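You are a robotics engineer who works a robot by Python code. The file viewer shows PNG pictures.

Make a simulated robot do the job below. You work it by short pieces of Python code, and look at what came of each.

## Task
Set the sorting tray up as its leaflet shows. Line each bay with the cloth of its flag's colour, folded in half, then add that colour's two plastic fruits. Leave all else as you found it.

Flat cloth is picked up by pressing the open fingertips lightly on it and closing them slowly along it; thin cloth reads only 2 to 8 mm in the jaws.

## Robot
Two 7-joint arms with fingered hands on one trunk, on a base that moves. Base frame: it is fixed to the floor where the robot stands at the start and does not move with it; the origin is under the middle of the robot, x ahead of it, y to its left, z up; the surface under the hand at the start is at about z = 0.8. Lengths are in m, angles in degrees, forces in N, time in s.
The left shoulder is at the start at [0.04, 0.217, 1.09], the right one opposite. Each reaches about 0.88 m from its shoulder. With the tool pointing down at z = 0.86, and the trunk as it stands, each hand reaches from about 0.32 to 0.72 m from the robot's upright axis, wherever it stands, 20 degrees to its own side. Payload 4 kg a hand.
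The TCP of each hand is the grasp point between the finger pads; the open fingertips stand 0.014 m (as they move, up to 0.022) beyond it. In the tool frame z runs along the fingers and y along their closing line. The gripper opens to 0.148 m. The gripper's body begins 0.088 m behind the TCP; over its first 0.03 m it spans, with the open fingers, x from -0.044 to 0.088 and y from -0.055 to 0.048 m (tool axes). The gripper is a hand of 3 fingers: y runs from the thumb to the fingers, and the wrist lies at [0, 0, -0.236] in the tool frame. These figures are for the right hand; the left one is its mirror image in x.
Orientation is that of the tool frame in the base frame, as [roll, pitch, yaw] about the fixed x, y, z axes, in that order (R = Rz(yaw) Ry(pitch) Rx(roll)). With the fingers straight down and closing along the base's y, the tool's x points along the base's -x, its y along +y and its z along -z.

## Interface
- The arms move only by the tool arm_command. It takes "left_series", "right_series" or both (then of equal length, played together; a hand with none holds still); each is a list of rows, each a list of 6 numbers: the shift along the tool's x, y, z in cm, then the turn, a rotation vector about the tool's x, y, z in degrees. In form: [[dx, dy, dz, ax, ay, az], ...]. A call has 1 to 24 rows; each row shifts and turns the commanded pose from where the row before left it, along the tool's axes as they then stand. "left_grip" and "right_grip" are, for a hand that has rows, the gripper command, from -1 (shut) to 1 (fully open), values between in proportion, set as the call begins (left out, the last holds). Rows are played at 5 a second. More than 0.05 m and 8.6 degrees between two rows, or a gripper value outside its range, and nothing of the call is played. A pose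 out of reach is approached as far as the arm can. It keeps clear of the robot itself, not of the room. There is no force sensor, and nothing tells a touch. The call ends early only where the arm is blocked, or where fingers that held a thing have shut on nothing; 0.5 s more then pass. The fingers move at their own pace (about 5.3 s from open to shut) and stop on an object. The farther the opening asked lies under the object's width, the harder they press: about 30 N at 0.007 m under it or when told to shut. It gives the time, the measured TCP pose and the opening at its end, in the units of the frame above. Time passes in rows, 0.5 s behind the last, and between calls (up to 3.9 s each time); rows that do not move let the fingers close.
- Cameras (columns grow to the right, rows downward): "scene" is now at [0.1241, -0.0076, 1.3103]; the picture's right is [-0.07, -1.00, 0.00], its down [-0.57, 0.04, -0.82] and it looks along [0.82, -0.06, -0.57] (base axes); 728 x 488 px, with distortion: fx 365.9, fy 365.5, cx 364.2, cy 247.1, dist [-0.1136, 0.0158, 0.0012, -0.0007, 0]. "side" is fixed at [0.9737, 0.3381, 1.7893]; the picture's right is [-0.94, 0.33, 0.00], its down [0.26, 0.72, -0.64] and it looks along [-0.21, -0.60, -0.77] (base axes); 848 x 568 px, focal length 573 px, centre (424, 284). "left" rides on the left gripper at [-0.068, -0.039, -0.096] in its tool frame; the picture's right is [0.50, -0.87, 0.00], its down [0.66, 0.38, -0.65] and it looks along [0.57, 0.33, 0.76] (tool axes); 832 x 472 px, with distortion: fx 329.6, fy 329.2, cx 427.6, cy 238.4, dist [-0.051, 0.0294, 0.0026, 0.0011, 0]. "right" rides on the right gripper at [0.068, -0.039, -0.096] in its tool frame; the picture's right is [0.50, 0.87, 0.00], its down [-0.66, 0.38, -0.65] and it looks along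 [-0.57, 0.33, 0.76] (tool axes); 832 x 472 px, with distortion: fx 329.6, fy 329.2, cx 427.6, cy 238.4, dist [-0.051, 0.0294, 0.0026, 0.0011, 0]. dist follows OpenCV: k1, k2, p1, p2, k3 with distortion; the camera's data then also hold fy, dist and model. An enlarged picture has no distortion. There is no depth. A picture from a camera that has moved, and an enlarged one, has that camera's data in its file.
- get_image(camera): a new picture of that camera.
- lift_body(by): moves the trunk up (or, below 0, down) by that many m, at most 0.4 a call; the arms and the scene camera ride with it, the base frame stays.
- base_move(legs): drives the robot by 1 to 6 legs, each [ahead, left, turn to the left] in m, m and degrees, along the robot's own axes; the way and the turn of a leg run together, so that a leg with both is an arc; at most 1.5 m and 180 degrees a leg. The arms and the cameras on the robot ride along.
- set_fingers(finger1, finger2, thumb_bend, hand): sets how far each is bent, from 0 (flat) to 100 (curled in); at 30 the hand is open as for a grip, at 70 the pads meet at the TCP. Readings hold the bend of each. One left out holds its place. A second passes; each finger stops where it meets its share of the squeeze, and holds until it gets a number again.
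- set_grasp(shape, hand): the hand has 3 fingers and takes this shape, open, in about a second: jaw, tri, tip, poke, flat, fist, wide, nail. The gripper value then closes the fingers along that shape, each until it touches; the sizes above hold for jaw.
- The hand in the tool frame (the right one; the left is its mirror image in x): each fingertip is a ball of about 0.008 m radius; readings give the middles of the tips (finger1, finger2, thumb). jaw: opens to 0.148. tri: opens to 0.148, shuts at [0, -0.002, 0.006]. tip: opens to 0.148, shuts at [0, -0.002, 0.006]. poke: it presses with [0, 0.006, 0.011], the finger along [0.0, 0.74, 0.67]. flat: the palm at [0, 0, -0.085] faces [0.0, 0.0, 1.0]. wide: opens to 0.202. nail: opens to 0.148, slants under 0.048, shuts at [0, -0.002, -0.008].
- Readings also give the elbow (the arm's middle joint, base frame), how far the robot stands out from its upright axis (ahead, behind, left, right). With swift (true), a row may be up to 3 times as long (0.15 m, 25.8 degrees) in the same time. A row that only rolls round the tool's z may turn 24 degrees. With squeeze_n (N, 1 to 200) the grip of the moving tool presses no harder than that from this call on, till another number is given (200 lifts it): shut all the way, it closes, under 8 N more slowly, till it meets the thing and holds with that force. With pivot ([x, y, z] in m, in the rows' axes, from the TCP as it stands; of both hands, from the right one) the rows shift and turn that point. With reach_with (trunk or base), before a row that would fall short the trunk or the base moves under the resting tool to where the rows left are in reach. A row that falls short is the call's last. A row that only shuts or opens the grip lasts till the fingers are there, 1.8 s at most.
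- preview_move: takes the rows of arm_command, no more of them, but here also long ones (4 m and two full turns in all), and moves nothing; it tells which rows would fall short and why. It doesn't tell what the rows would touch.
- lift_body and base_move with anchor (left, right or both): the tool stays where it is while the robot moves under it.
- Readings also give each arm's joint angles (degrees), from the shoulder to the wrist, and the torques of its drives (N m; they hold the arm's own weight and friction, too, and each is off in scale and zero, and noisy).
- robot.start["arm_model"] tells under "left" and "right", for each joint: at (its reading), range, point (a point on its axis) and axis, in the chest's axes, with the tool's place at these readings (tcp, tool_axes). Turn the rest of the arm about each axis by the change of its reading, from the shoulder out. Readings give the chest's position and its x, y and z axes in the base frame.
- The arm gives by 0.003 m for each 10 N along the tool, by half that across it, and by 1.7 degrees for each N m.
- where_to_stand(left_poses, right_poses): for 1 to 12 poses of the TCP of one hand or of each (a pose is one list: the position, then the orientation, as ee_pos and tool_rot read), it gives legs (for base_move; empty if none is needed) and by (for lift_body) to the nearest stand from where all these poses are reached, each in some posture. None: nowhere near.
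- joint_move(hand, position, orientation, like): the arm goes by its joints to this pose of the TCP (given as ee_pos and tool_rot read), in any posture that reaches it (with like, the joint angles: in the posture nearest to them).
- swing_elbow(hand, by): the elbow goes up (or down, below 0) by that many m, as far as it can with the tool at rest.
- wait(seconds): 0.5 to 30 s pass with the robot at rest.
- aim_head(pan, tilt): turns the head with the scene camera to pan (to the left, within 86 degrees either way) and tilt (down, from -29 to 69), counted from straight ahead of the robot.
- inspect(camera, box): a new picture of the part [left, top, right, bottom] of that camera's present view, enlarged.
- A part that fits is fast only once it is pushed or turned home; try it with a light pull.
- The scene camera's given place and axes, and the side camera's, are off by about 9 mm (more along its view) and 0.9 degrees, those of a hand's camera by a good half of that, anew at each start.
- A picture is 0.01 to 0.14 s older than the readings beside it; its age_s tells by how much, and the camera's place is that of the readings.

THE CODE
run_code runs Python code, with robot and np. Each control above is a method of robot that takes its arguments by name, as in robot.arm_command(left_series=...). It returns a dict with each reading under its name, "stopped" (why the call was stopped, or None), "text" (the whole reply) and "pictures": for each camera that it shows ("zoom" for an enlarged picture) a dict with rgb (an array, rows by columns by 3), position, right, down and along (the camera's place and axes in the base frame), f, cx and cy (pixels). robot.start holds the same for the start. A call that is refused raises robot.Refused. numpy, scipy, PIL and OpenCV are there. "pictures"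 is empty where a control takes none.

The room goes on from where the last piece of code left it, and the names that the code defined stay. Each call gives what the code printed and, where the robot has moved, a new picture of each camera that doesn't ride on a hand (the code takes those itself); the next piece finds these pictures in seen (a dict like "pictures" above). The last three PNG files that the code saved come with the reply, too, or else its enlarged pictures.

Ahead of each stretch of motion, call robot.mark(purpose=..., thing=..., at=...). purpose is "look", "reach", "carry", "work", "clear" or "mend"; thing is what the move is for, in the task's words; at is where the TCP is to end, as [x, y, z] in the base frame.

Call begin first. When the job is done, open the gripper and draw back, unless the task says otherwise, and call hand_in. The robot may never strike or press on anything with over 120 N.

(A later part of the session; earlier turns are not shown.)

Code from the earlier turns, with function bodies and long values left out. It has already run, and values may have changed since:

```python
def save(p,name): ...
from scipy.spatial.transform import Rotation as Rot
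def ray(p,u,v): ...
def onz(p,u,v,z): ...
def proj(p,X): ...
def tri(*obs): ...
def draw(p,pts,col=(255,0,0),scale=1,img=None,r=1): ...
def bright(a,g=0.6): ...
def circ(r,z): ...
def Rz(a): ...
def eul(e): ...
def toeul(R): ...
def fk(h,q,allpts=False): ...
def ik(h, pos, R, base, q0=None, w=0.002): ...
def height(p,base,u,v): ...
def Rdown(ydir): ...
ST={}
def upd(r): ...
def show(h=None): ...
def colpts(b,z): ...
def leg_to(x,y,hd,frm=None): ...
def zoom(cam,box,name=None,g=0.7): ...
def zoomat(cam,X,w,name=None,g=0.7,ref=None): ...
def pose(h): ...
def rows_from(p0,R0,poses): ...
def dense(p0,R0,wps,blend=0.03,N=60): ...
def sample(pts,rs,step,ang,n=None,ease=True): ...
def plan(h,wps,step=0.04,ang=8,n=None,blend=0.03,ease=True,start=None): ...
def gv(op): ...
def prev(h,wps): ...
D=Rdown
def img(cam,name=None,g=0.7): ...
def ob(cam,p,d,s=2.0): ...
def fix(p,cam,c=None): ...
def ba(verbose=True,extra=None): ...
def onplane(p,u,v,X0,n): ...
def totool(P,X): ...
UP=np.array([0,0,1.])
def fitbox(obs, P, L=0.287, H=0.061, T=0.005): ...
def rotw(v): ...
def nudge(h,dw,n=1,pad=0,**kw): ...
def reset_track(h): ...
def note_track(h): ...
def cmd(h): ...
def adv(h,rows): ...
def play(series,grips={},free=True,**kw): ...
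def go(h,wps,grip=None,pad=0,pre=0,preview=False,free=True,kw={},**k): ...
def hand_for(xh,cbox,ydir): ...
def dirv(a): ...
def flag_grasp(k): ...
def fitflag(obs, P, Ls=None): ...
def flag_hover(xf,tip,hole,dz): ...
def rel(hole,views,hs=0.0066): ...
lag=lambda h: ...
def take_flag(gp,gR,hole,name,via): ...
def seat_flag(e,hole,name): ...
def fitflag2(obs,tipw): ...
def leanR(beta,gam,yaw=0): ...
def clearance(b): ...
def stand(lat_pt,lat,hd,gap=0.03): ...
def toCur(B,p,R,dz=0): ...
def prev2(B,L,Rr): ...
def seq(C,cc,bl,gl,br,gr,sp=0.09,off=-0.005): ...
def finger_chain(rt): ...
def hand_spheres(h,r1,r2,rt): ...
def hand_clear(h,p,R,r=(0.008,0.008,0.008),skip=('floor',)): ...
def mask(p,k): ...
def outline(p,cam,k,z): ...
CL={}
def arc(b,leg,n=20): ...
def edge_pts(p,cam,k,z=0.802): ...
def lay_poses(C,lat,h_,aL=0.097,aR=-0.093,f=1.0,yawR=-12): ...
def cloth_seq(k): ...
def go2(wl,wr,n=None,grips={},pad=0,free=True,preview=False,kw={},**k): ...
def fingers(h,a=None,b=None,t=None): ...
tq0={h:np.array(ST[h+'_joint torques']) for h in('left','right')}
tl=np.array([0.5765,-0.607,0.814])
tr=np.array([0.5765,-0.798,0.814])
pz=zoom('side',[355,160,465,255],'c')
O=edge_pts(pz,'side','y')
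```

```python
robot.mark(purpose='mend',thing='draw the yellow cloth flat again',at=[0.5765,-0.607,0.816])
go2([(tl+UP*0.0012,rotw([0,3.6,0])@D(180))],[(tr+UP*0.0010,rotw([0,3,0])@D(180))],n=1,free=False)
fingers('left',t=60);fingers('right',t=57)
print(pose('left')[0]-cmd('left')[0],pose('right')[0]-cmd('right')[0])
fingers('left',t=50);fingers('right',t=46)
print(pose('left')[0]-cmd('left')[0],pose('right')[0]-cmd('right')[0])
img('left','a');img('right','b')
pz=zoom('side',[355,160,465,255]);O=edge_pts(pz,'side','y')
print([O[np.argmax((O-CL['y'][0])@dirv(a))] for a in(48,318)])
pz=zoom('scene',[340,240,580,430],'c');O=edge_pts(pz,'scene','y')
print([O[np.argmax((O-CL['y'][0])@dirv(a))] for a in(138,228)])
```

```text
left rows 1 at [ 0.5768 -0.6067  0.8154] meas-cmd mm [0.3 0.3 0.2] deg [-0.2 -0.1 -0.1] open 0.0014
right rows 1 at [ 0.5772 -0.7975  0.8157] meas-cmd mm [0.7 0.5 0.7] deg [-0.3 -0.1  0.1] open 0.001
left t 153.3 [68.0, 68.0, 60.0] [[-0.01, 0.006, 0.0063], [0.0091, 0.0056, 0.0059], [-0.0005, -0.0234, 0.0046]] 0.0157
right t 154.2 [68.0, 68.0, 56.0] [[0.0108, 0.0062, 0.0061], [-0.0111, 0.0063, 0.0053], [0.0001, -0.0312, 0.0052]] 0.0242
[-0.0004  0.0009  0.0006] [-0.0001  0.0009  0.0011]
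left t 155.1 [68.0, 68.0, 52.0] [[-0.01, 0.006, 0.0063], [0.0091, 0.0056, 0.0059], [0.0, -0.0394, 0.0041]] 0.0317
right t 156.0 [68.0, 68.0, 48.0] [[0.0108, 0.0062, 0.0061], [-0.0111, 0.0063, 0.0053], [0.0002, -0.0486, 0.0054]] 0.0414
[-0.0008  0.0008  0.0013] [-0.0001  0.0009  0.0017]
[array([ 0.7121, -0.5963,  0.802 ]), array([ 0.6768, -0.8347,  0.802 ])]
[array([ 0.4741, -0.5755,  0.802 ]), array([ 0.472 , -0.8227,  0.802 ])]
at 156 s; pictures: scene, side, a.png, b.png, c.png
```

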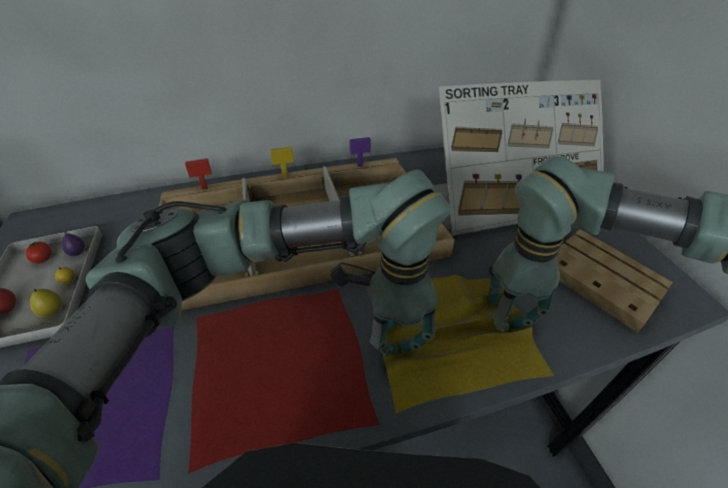

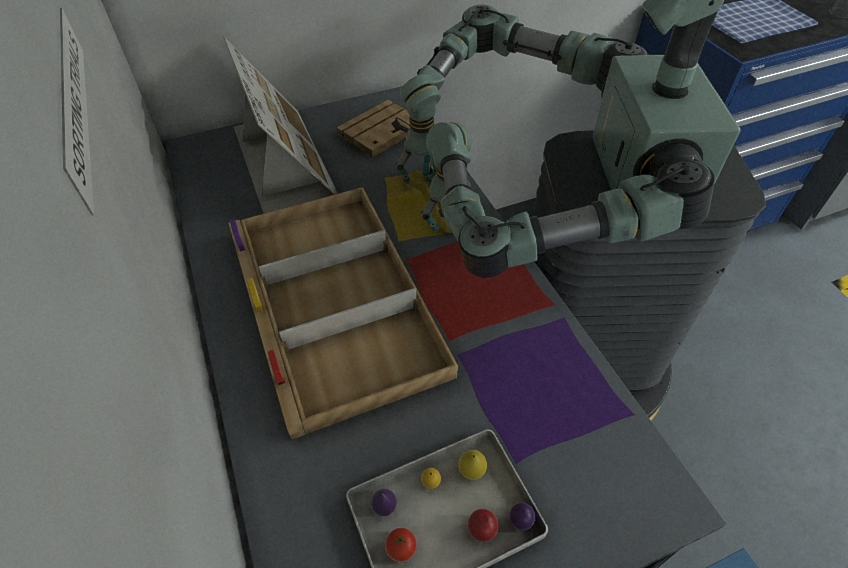

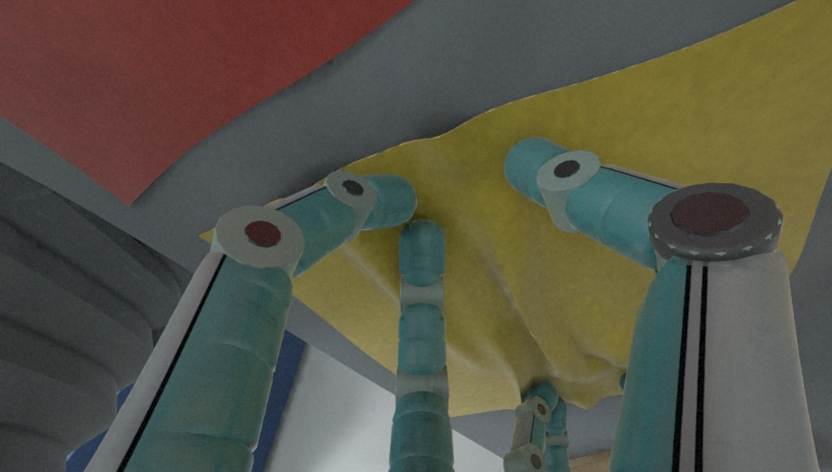

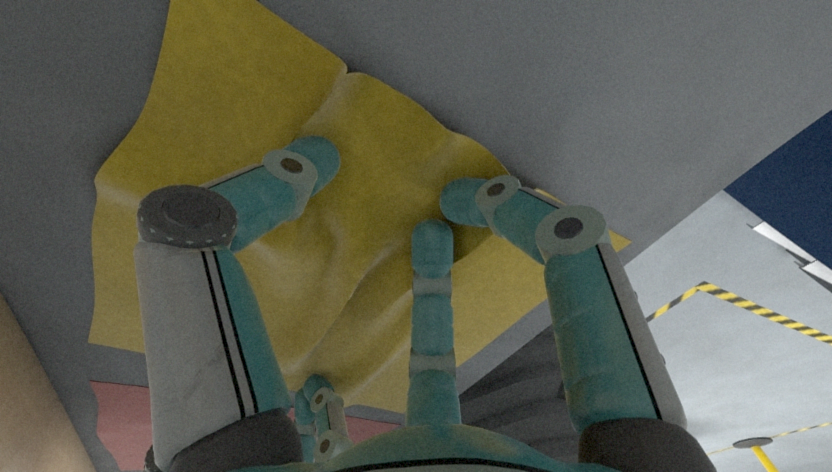

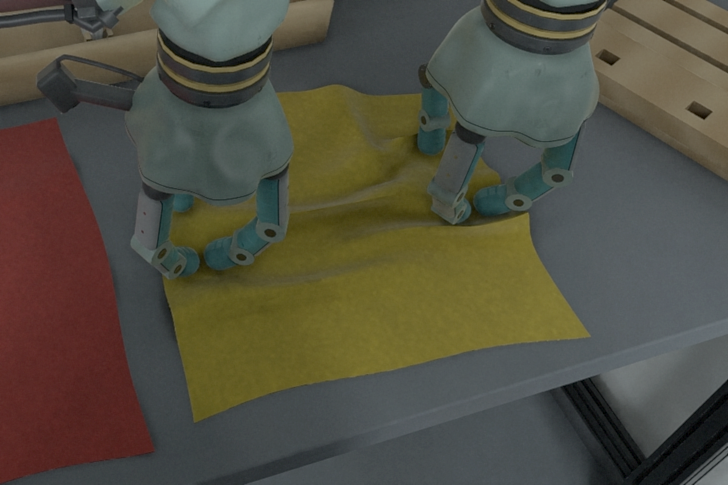

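```python
def thumb_at(h,xy,z,R):
    r_=-ST[h+'_fingertips'][2][1];return (np.array([xy[0],xy[1],z])-R@[0,-r_,0.0046],R)
Rt=rotw([0,4,0])@D(180)
wl=[(cmd('left')[0]+UP*0.022,Rt),thumb_at('left',(0.678,-0.618),0.830,Rt),thumb_at('left',(0.680,-0.618),0.8078,Rt)]
wr=[(cmd('right')[0]+UP*0.022,Rt),thumb_at('right',(0.661,-0.808),0.830,Rt),thumb_at('right',(0.663,-0.808),0.8078,Rt)]
go2(wl,wr,step=0.02,blend=0.008,free=False)
go2([thumb_at('left',(0.692,-0.604),0.8078,Rt)],[thumb_at('right',(0.711,-0.804),0.8078,Rt)],n=6,free=False)
img('left','a');img('right','b')
pz=zoom('side',[355,160,465,255]);O=edge_pts(pz,'side','y')
print([O[np.argmax((O-CL['y'][0])@dirv(a))] for a in(48,318)])
pz=zoom('scene',[340,240,580,430],'c');O=edge_pts(pz,'scene','y')
print([O[np.argmax((O-CL['y'][0])@dirv(a))] for a in(138,228)])
```

```text
left rows 7 at [ 0.641  -0.6171  0.8173] meas-cmd mm [-0.   0.9  2.2] deg [-0.1 -0.4  0. ] open 0.0358
right rows 7 at [ 0.6149 -0.807   0.8177] meas-cmd mm [0.1 1.  1.9] deg [-0.1 -0.5  0.1] open 0.0442
left rows 6 at [ 0.648  -0.604   0.8172] meas-cmd mm [-0.6  0.   1.8] deg [-0.2 -0.3  0. ] open 0.0346
right rows 6 at [ 0.6588 -0.8033  0.8179] meas-cmd mm [-0.3  0.7  1.9] deg [-0.3  0.  -0.1] open 0.0414
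[array([ 0.7173, -0.5852,  0.802 ]), array([ 0.7173, -0.8303,  0.802 ])]
[array([ 0.4742, -0.5785,  0.802 ]), array([ 0.4774, -0.8261,  0.802 ])]
at 160 s; pictures: scene, side, a.png, b.png, c.png
```

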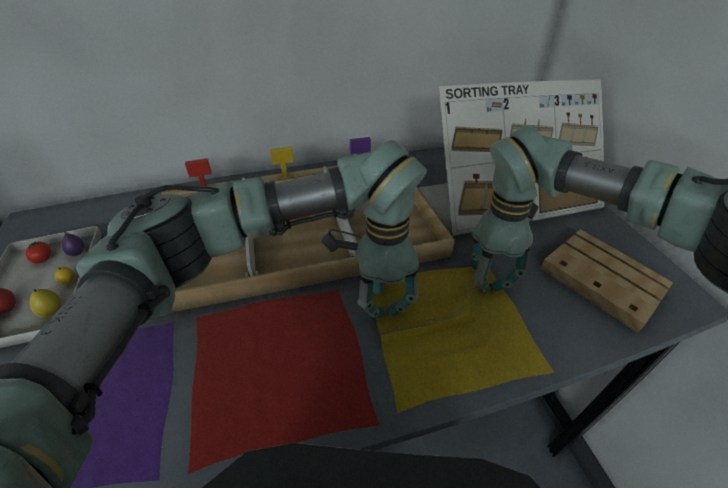

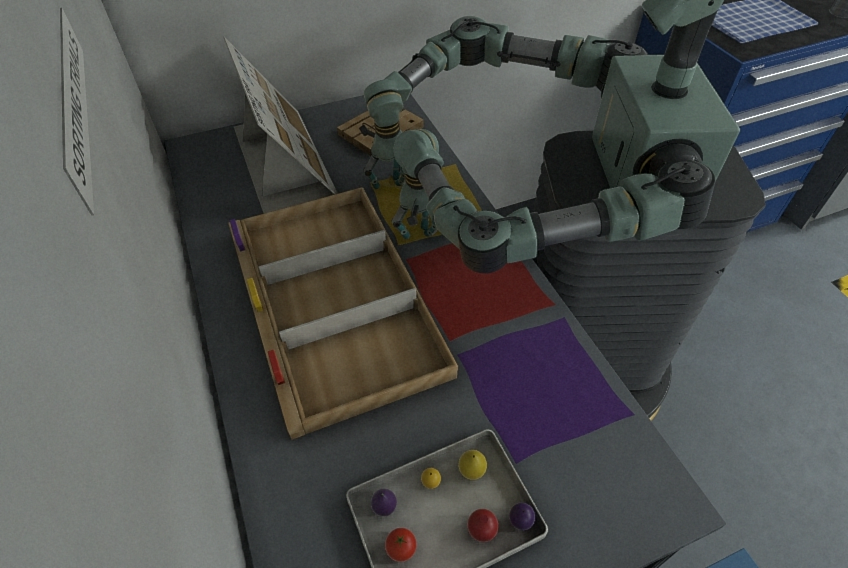

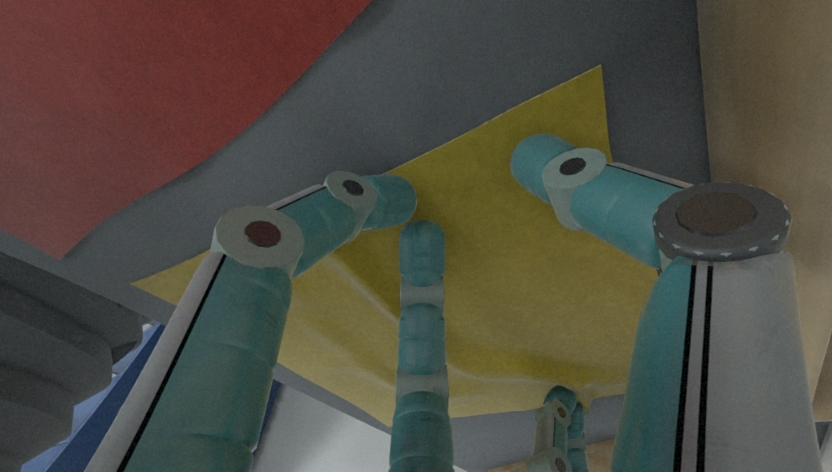

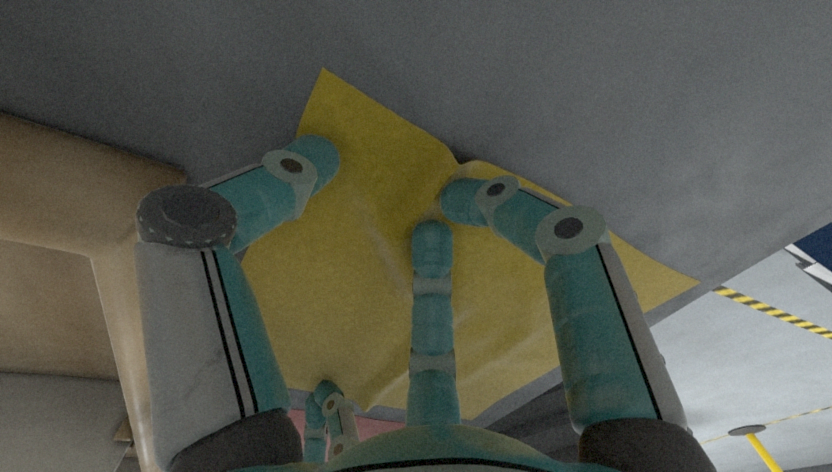

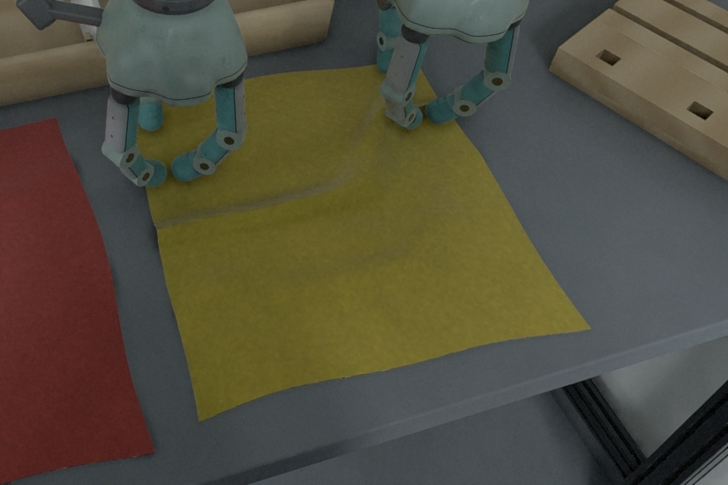

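```python
robot.mark(purpose='reach',thing='yellow cloth',at=[0.578,-0.608,0.815])
PIN={'left':dict(p=np.array([0.578,-0.608,0.8122]),tilt=0.7,yd=180),'right':dict(p=np.array([0.581,-0.799,0.8122]),tilt=0.0,yd=180)}
def pinpose(h,dz=0):
    q=PIN[h];ax=dirv(q['yd']-90);return (q['p']+UP*dz,rotw(ax*q['tilt'])@D(q['yd']))
W={h:[(cmd(h)[0]+UP*0.018,cmd(h)[1]),pinpose(h,0.02),pinpose(h)] for h in PIN}
go2(W['left'],W['right'],step=0.02,blend=0.008,free=False)
def status():
    for h in PIN:
        d=pose(h)[0]-cmd(h)[0];ax=dirv(PIN[h]['yd']-90);rv=np.degrees(Rot.from_matrix(pose(h)[1]@D(PIN[h]['yd']).T).as_rotvec())
        print(h,'z %.4f'%pose(h)[0][2],'lag',(d*1000).round(1),'tilt cmd %.1f is %.1f'%(PIN[h]['tilt'],rv@ax),'tips z',[t[2] for t in ST[h+'_fingertips']],'thumb r',ST[h+'_fingertips'][2][1],'tq',ST[h+'_joint torques'][4:6])
def quiet_fingers(h,**k): upd(robot.set_fingers(hand=h,**k))
status()
robot.mark(purpose='work',thing='pinch the yellow cloth along its midline',at=[0.578,-0.608,0.815])
quiet_fingers('left',thumb_bend=56);quiet_fingers('right',thumb_bend=53)
status()
zoom('left',[320,80,620,300],'a');zoom('right',[260,80,560,300],'b')
pz=zoom('side',[355,160,465,255],'c');O=edge_pts(pz,'side','y')
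print([O[np.argmax((O-CL['y'][0])@dirv(a))] for a in(48,318)])
```

```text
left rows 7 at [ 0.5774 -0.6074  0.8151] meas-cmd mm [-0.6  0.6  2.9] deg [-0.4 -0.   0.1] open 0.0362
right rows 7 at [ 0.5809 -0.7981  0.8151] meas-cmd mm [-0.1  0.9  2.9] deg [-0.3 -0.2 -0.1] open 0.0437
left z 0.8151 lag [-0.6  0.6  2.9] tilt cmd 0.7 is 0.7 tips z [0.0056, 0.0059, 0.007] thumb r -0.0444 tq [0.24, -0.09]
right z 0.8151 lag [-0.1  0.9  2.9] tilt cmd 0.0 is -0.2 tips z [0.0061, 0.0065, 0.0065] thumb r -0.0526 tq [0.05, -0.08]
left z 0.8154 lag [0.8 0.6 3.2] tilt cmd 0.7 is 0.5 tips z [0.0058, 0.0059, 0.0061] thumb r -0.0383 tq [0.58, 0.03]
right z 0.8151 lag [0.  0.9 2.9] tilt cmd 0.0 is -0.1 tips z [0.0061, 0.0065, 0.0057] thumb r -0.0406 tq [-0.1, -0.08]
[array([ 0.711 , -0.5808,  0.802 ]), array([ 0.7171, -0.8279,  0.802 ])]
at 163 s; pictures: scene, side, a.png, b.png, c.png
```

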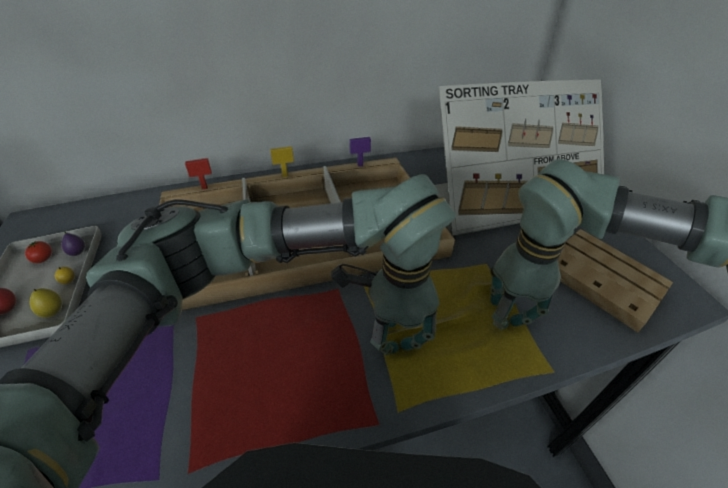

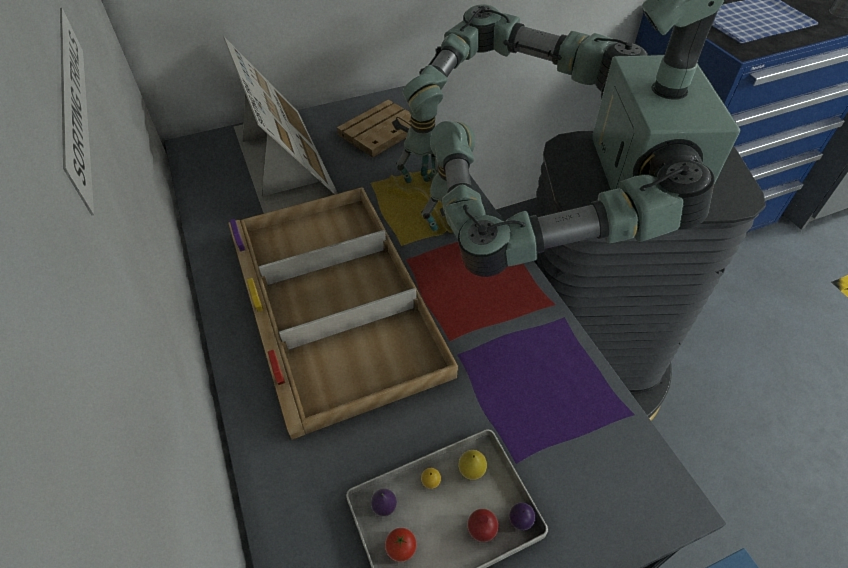

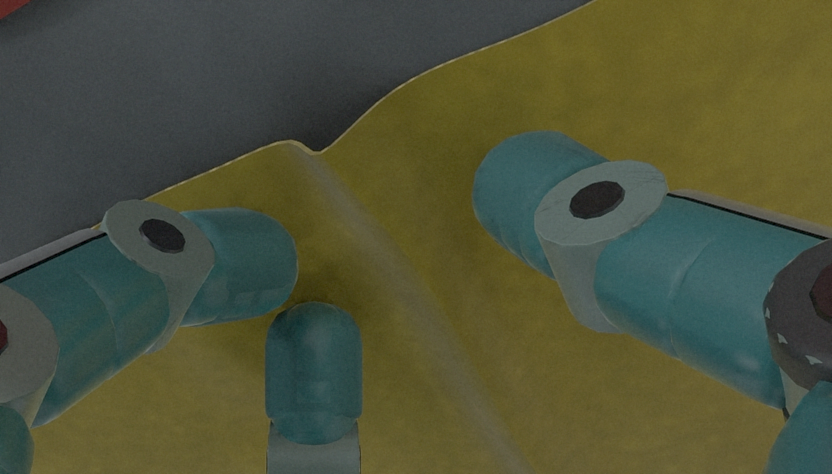

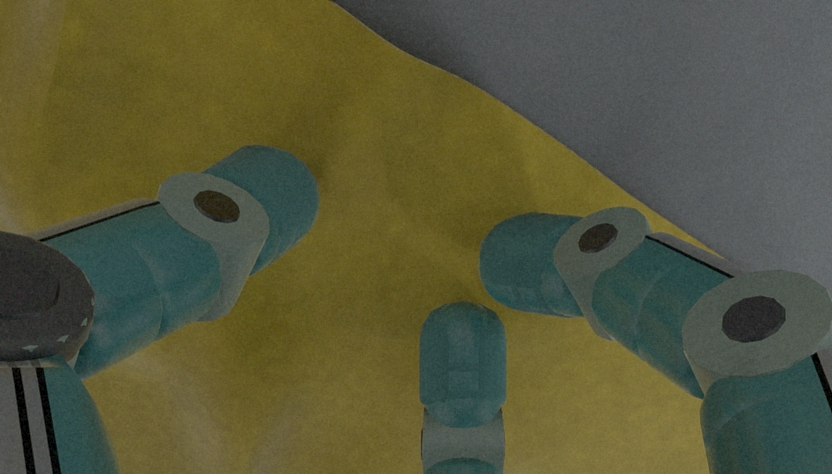

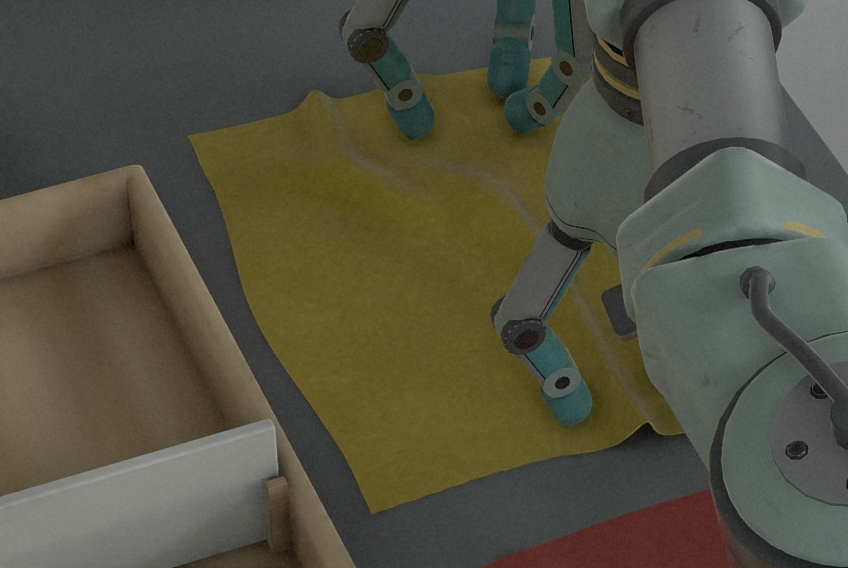

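```python
def repose(): go2([pinpose('left')],[pinpose('right')],n=1,free=False)
def look_pinch(k='y'):
    zoom('left',[320,80,620,300],'a');zoom('right',[260,80,560,300],'b')
    pz=zoomat('side',CL[k][0]+[0.06,0,0.8],115,'c');O=edge_pts(pz,'side',k)
    print([O[np.argmax((O-CL[k][0])@dirv(a))] for a in(48,318)])
quiet_fingers('right',thumb_bend=46)
PIN['left']['tilt']=0.1;PIN['right']['tilt']=0.7;repose();status()
quiet_fingers('right',thumb_bend=53);quiet_fingers('left',thumb_bend=60)
status();look_pinch()
```

```text
left rows 1 at [ 0.5782 -0.6073  0.8151] meas-cmd mm [0.2 0.7 2.9] deg [ 0.  -0.1  0.2] open 0.0278
right rows 1 at [ 0.5808 -0.798   0.8149] meas-cmd mm [-0.2  1.   2.7] deg [-0.1 -0.4 -0.1] open 0.044
left z 0.8151 lag [0.2 0.7 2.9] tilt cmd 0.1 is -0.0 tips z [0.0058, 0.0059, 0.0054] thumb r -0.0352 tq [-0.09, -0.25]
right z 0.8149 lag [-0.2  1.   2.7] tilt cmd 0.7 is 0.3 tips z [0.0061, 0.0065, 0.0059] thumb r -0.052 tq [0.09, -0.12]
left z 0.8153 lag [0.9 0.8 3.1] tilt cmd 0.1 is -0.3 tips z [0.0056, 0.0062, 0.006] thumb r -0.0301 tq [0.4, 0.06]
right z 0.8151 lag [0.5 1.1 2.9] tilt cmd 0.7 is 0.1 tips z [0.0061, 0.0065, 0.0058] thumb r -0.0422 tq [0.19, 0.05]
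[array([ 0.7077, -0.5899,  0.802 ]), array([ 0.7176, -0.8256,  0.802 ])]
at 167 s; pictures: scene, side, a.png, b.png, c.png
```

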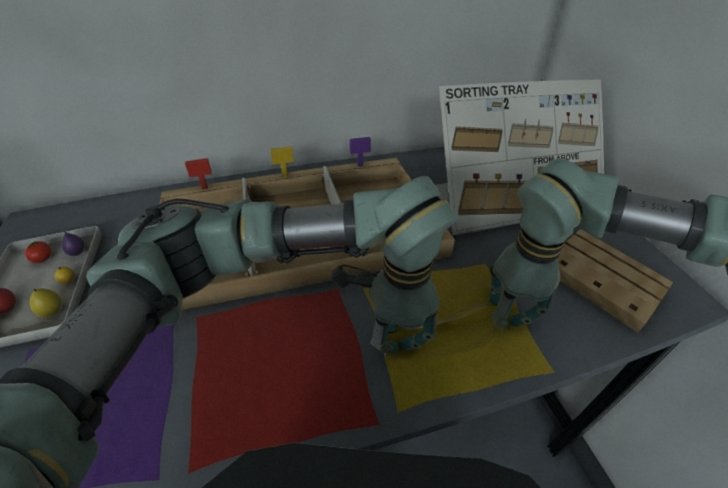

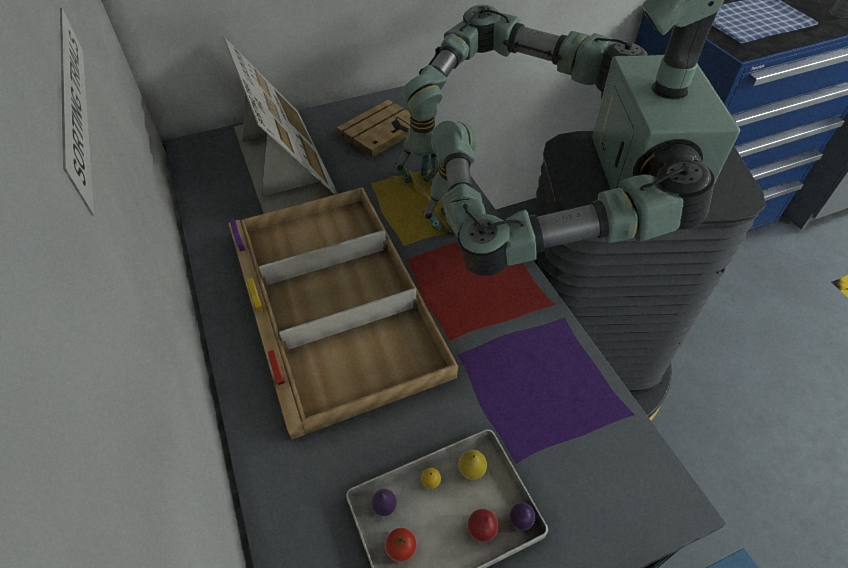

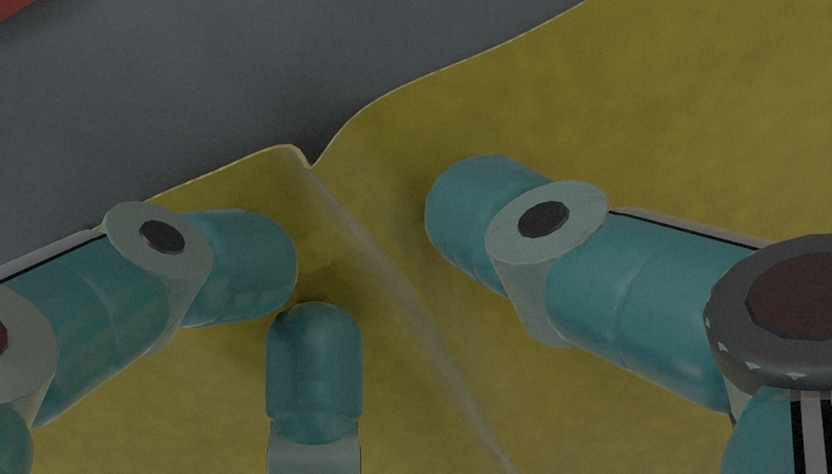

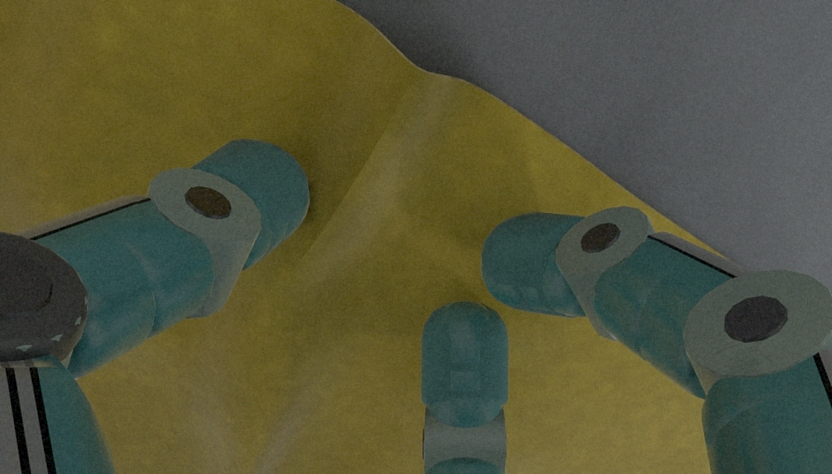

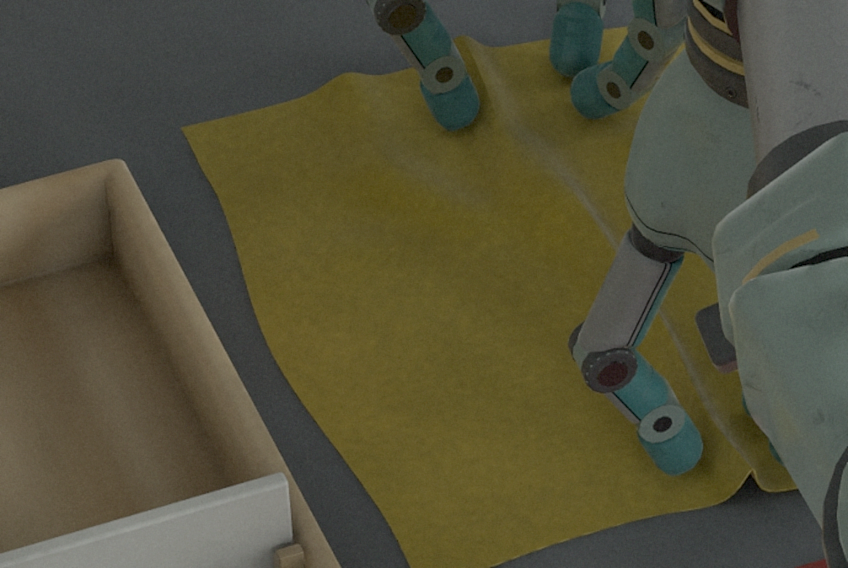

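```python
PIN['left']['tilt']=-0.4;PIN['right']['tilt']=0.35;repose()
quiet_fingers('right',thumb_bend=60);quiet_fingers('left',thumb_bend=65)
status();look_pinch()
```

```text
left rows 1 at [ 0.5784 -0.6072  0.8152] meas-cmd mm [0.4 0.8 3. ] deg [-0.2 -0.1  0.3] open 0.0221
right rows 1 at [ 0.5815 -0.7979  0.8151] meas-cmd mm [0.5 1.1 2.9] deg [-0.2  -0.25 -0.1 ] open 0.0339
left z 0.8150 lag [-0.1  1.   2.8] tilt cmd -0.4 is -0.4 tips z [0.0054, 0.0052, 0.0063] thumb r -0.0159 tq [0.04, -0.12]
right z 0.8151 lag [0.6 1.1 2.9] tilt cmd 0.3 is 0.1 tips z [0.0061, 0.0065, 0.0065] thumb r -0.0275 tq [0.22, 0.14]
[array([ 0.6935, -0.5849,  0.802 ]), array([ 0.7059, -0.824 ,  0.802 ])]
at 169 s; pictures: scene, side, a.png, b.png, c.png
```

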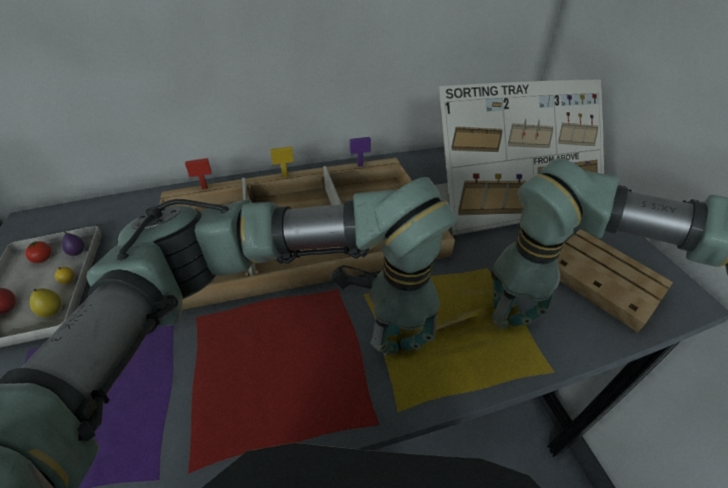

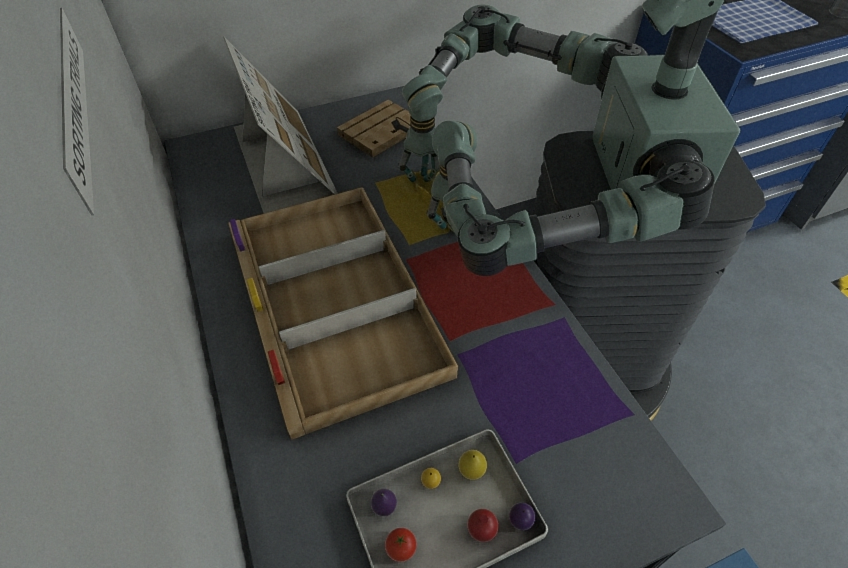

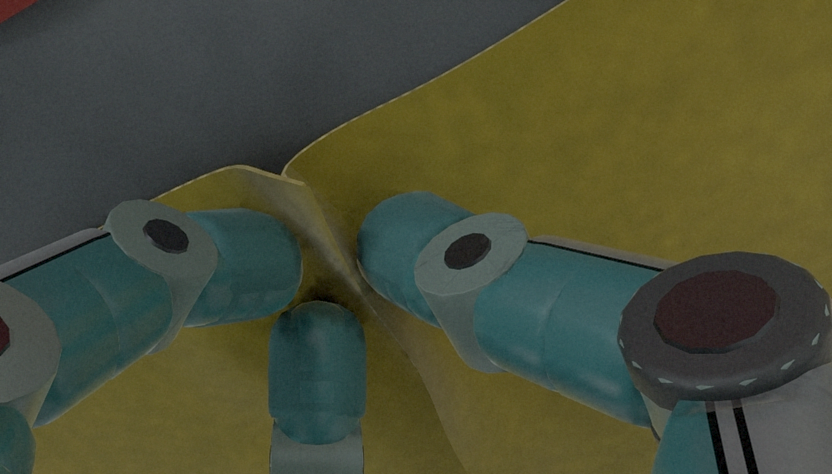

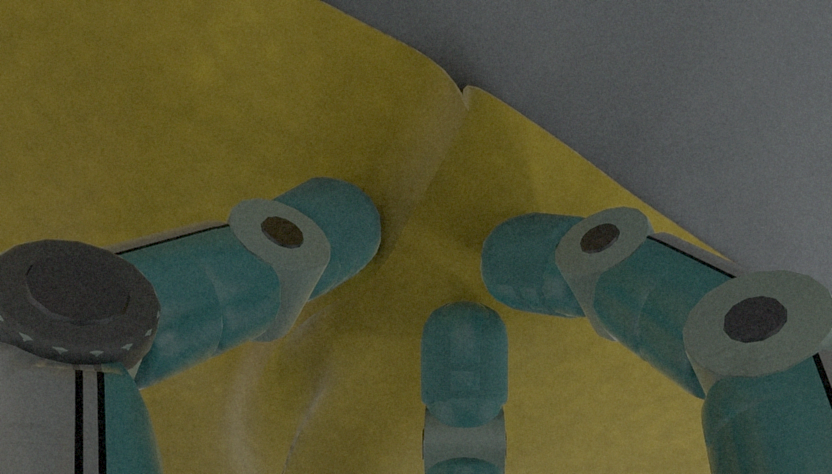

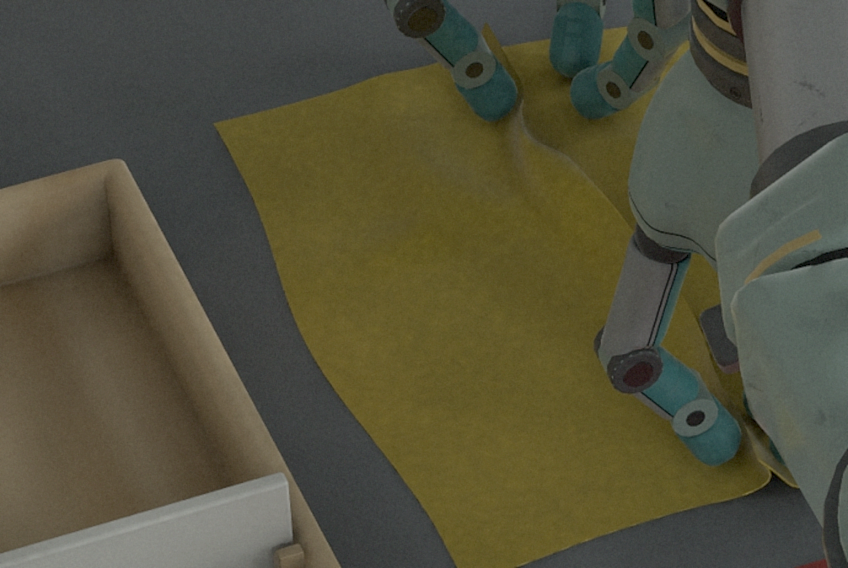

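```python
PIN['left']['tilt']=-0.1;PIN['right']['tilt']=0.1;repose()
quiet_fingers('right',thumb_bend=67);quiet_fingers('left',thumb_bend=75)
status();look_pinch();print(ST['left_fingertips'],ST['left_opening'])
```

```text
left rows 1 at [ 0.5779 -0.607   0.815 ] meas-cmd mm [-0.1  1.   2.8] deg [-0.2 -0.4  0.3] open 0.0099
right rows 1 at [ 0.5815 -0.7981  0.8151] meas-cmd mm [0.5 0.9 2.9] deg [-0.1 -0.2 -0.1] open 0.0202
left z 0.8151 lag [1.  1.1 2.9] tilt cmd -0.1 is -0.5 tips z [0.005, 0.0062, 0.0041] thumb r -0.0059 tq [0.5, 0.1]
right z 0.8159 lag [2.7 0.7 3.7] tilt cmd 0.1 is -0.5 tips z [0.0061, 0.0065, 0.0079] thumb r -0.0162 tq [0.41, 0.52]
[array([ 0.6802, -0.5804,  0.802 ]), array([ 0.6978, -0.8227,  0.802 ])]
[[-0.0086, 0.0081, 0.005], [0.01, 0.006, 0.0062], [0.0003, -0.0059, 0.0041]] 0.0018
at 171 s; pictures: scene, side, a.png, b.png, c.png
```

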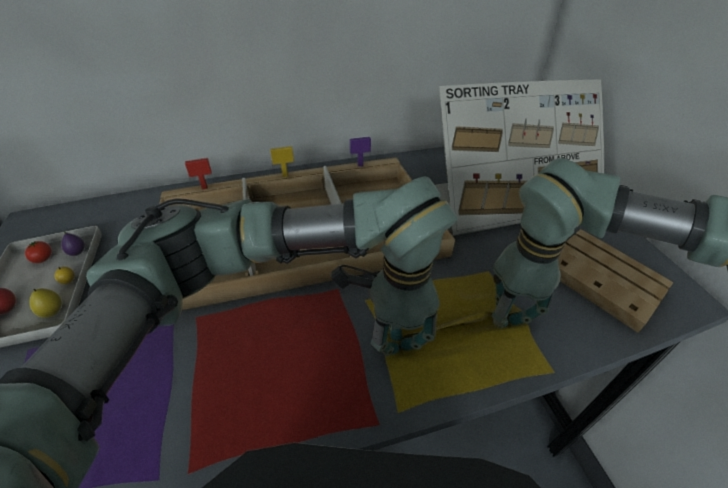

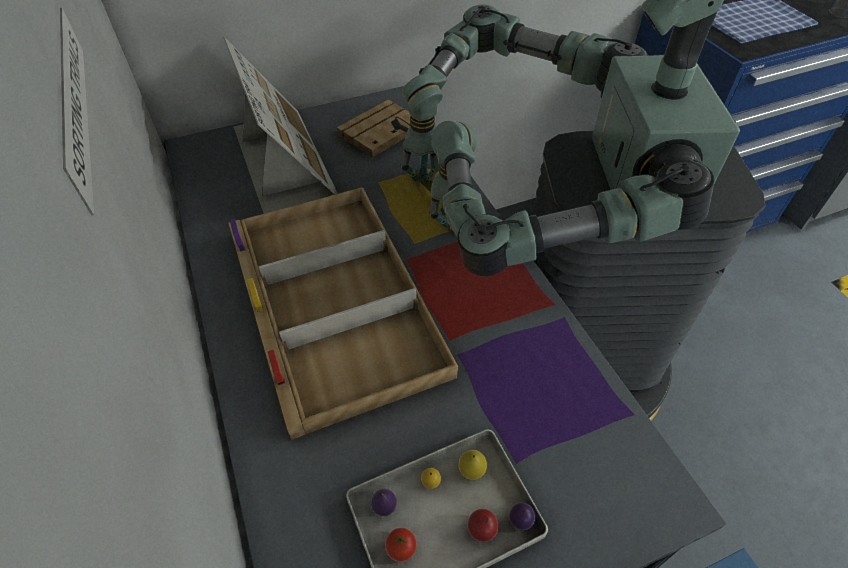

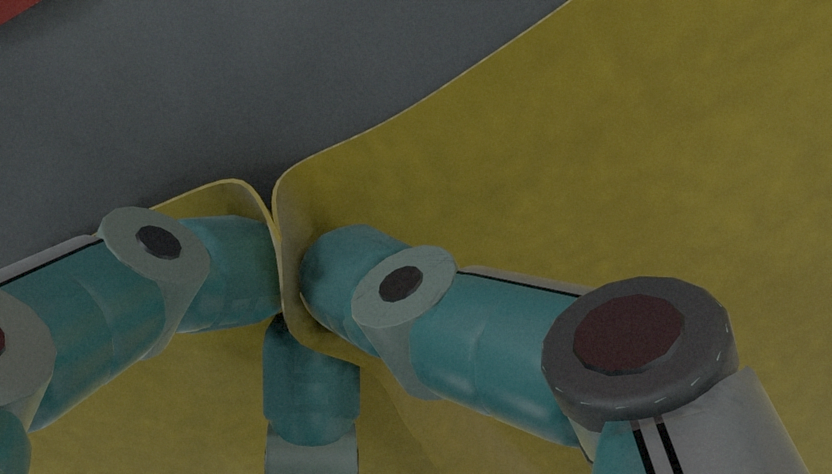

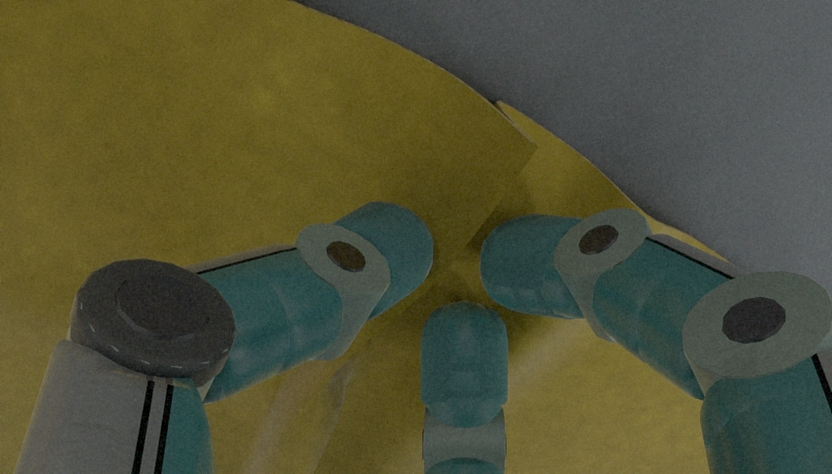

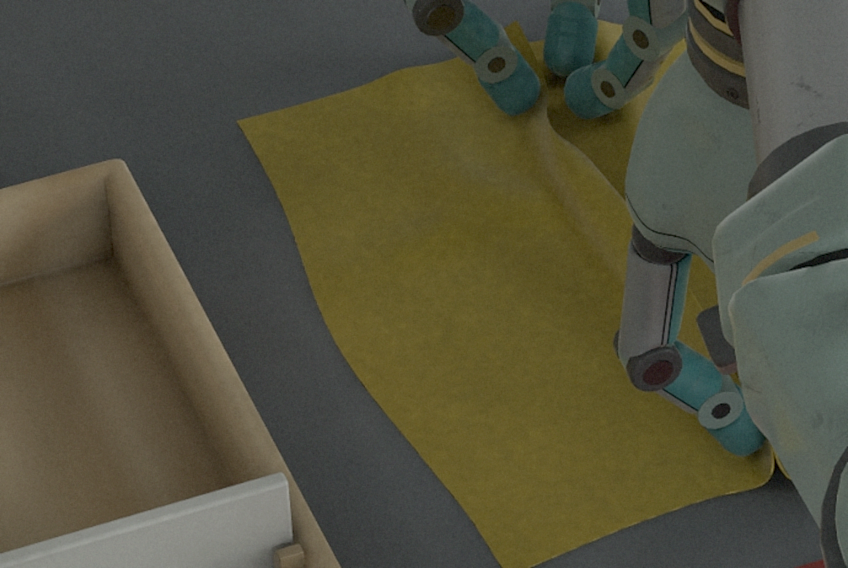

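```python
PIN['right']['tilt']=-2.2
go('right',[pinpose('right')],n=1,free=False);status()
quiet_fingers('right',thumb_bend=75)
status();look_pinch();print(ST['right_fingertips'],ST['right_opening'])
```

```text
right rows 1 at [ 0.5817 -0.7983  0.8151] meas-cmd mm [0.7 0.7 2.9] deg [-0.  -0.2 -0.1] open 0.008
left z 0.8151 lag [0.9 1.  2.9] tilt cmd -0.1 is -0.5 tips z [0.005, 0.0062, 0.0041] thumb r -0.0059 tq [0.52, -0.05]
right z 0.8151 lag [0.7 0.7 2.9] tilt cmd -2.2 is -2.4 tips z [0.0053, 0.006, 0.0059] thumb r -0.0149 tq [0.17, 0.22]
left z 0.8151 lag [0.9 1.1 2.9] tilt cmd -0.1 is -0.5 tips z [0.005, 0.0062, 0.0041] thumb r -0.0059 tq [0.55, 0.01]
right z 0.8150 lag [0.8 0.8 2.8] tilt cmd -2.2 is -2.2 tips z [0.0052, 0.0064, 0.0035] thumb r -0.0028 tq [0.23, 0.17]
[array([ 0.6796, -0.58  ,  0.802 ]), array([ 0.6955, -0.8228,  0.802 ])]
[[0.0096, 0.0053, 0.0052], [-0.0102, 0.0065, 0.0064], [-0.0005, -0.0028, 0.0035]] 0.0
at 173 s; pictures: scene, side, a.png, b.png, c.png
```

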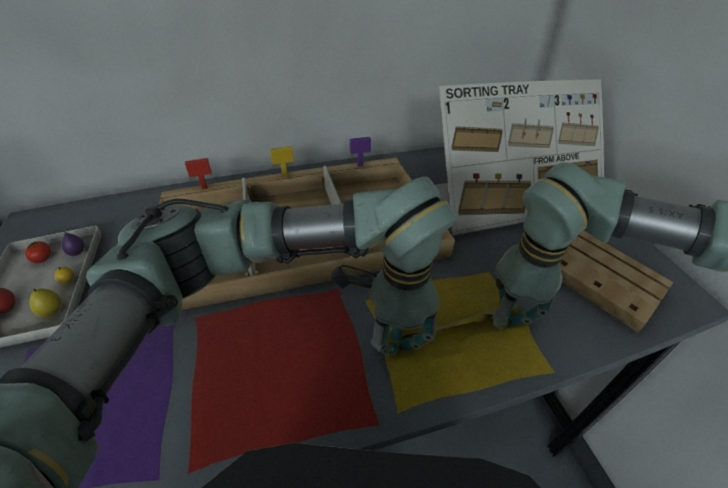

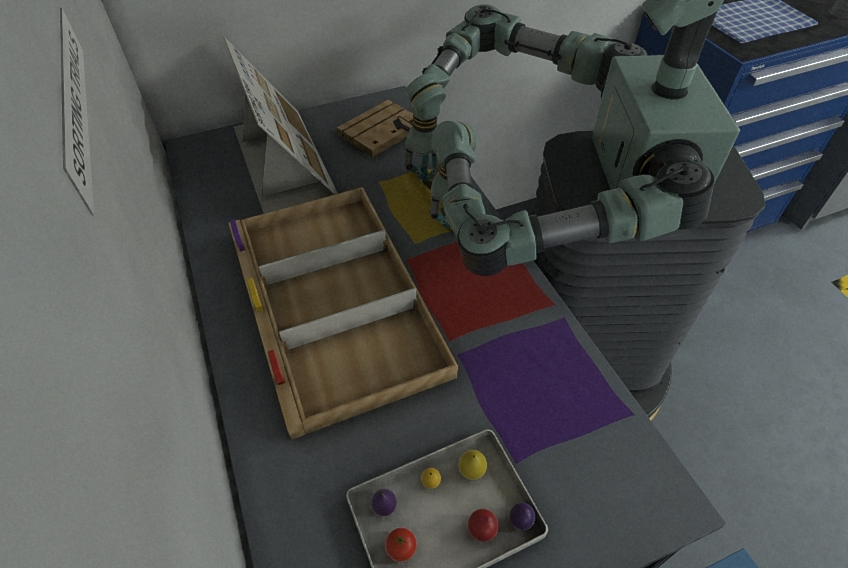

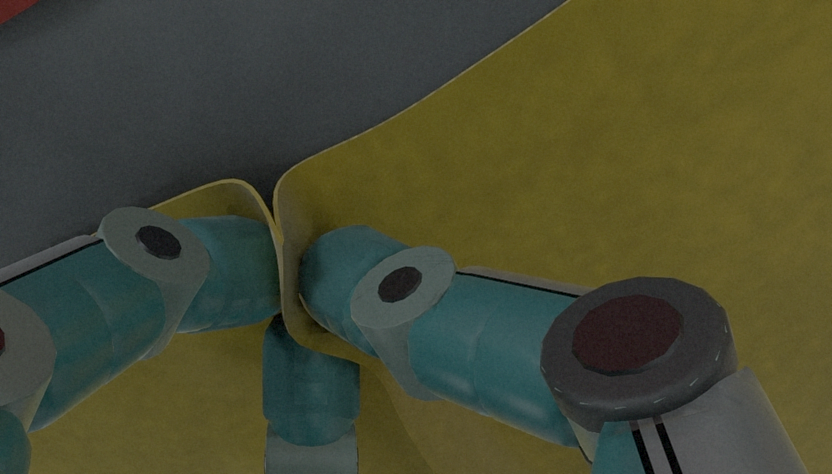

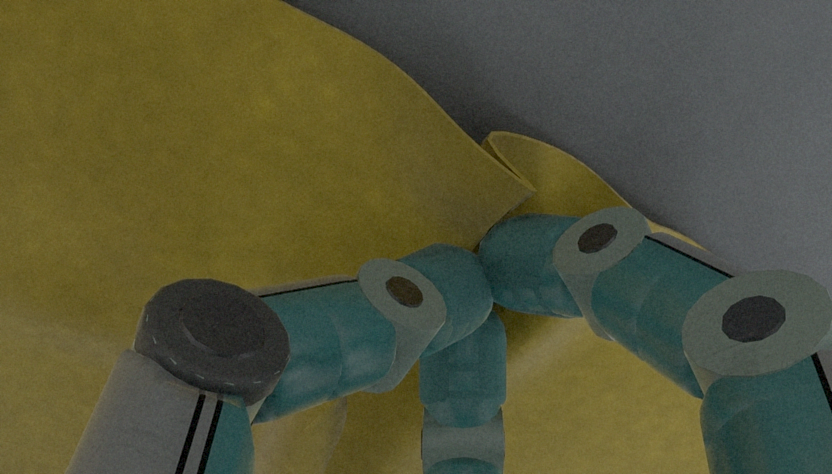

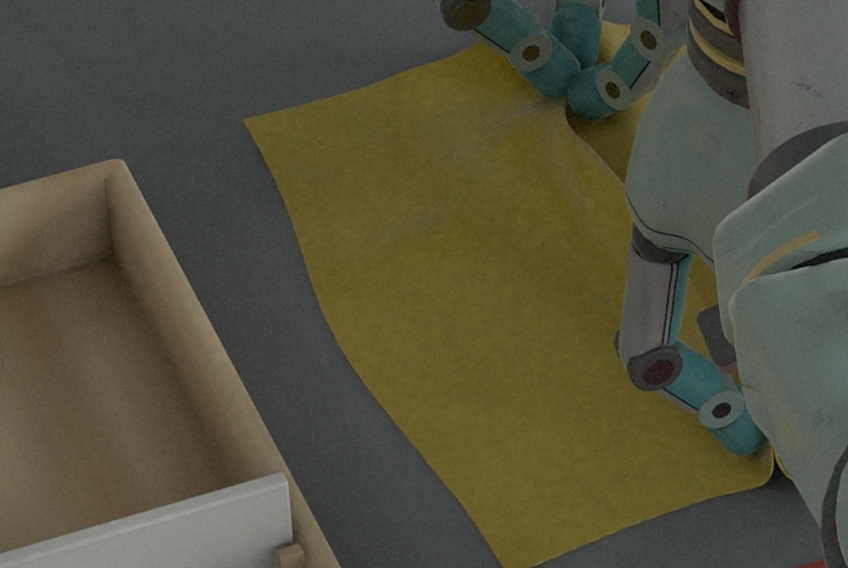

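```python
robot.mark(purpose='mend',thing='right hand missed the yellow cloth; pinch again',at=[0.569,-0.799,0.815])
PIN['right']['tilt']=0.6
go('right',[pinpose('right',0.016)],n=2,free=False)
quiet_fingers('right',thumb_bend=49)
PIN['right']['p']=np.array([0.569,-0.799,0.8122])
go('right',[pinpose('right',0.016)],n=1,free=False)
look_pinch();status()
zoom('scene',[440,280,560,370],'a');
```

```text
right rows 2 at [ 0.5808 -0.7978  0.8294] meas-cmd mm [-0.2  1.2  1.2] deg [-0.1 -0.1 -0.1] open 0.0
right rows 1 at [ 0.5688 -0.7978  0.8291] meas-cmd mm [-0.2  1.2  0.9] deg [-0.1 -0.2 -0.1] open 0.0389
[array([ 0.6794, -0.58  ,  0.802 ]), array([ 0.6931, -0.8224,  0.802 ])]
left z 0.8151 lag [0.9 1.  2.9] tilt cmd -0.1 is -0.5 tips z [0.005, 0.0062, 0.0041] thumb r -0.0059 tq [0.58, -0.03]
right z 0.8291 lag [-0.2  1.2  0.9] tilt cmd 0.6 is 0.4 tips z [0.0055, 0.0063, 0.006] thumb r -0.0471 tq [-0.1, 0.0]
at 176 s; pictures: scene, side, b.png, c.png, a.png
```

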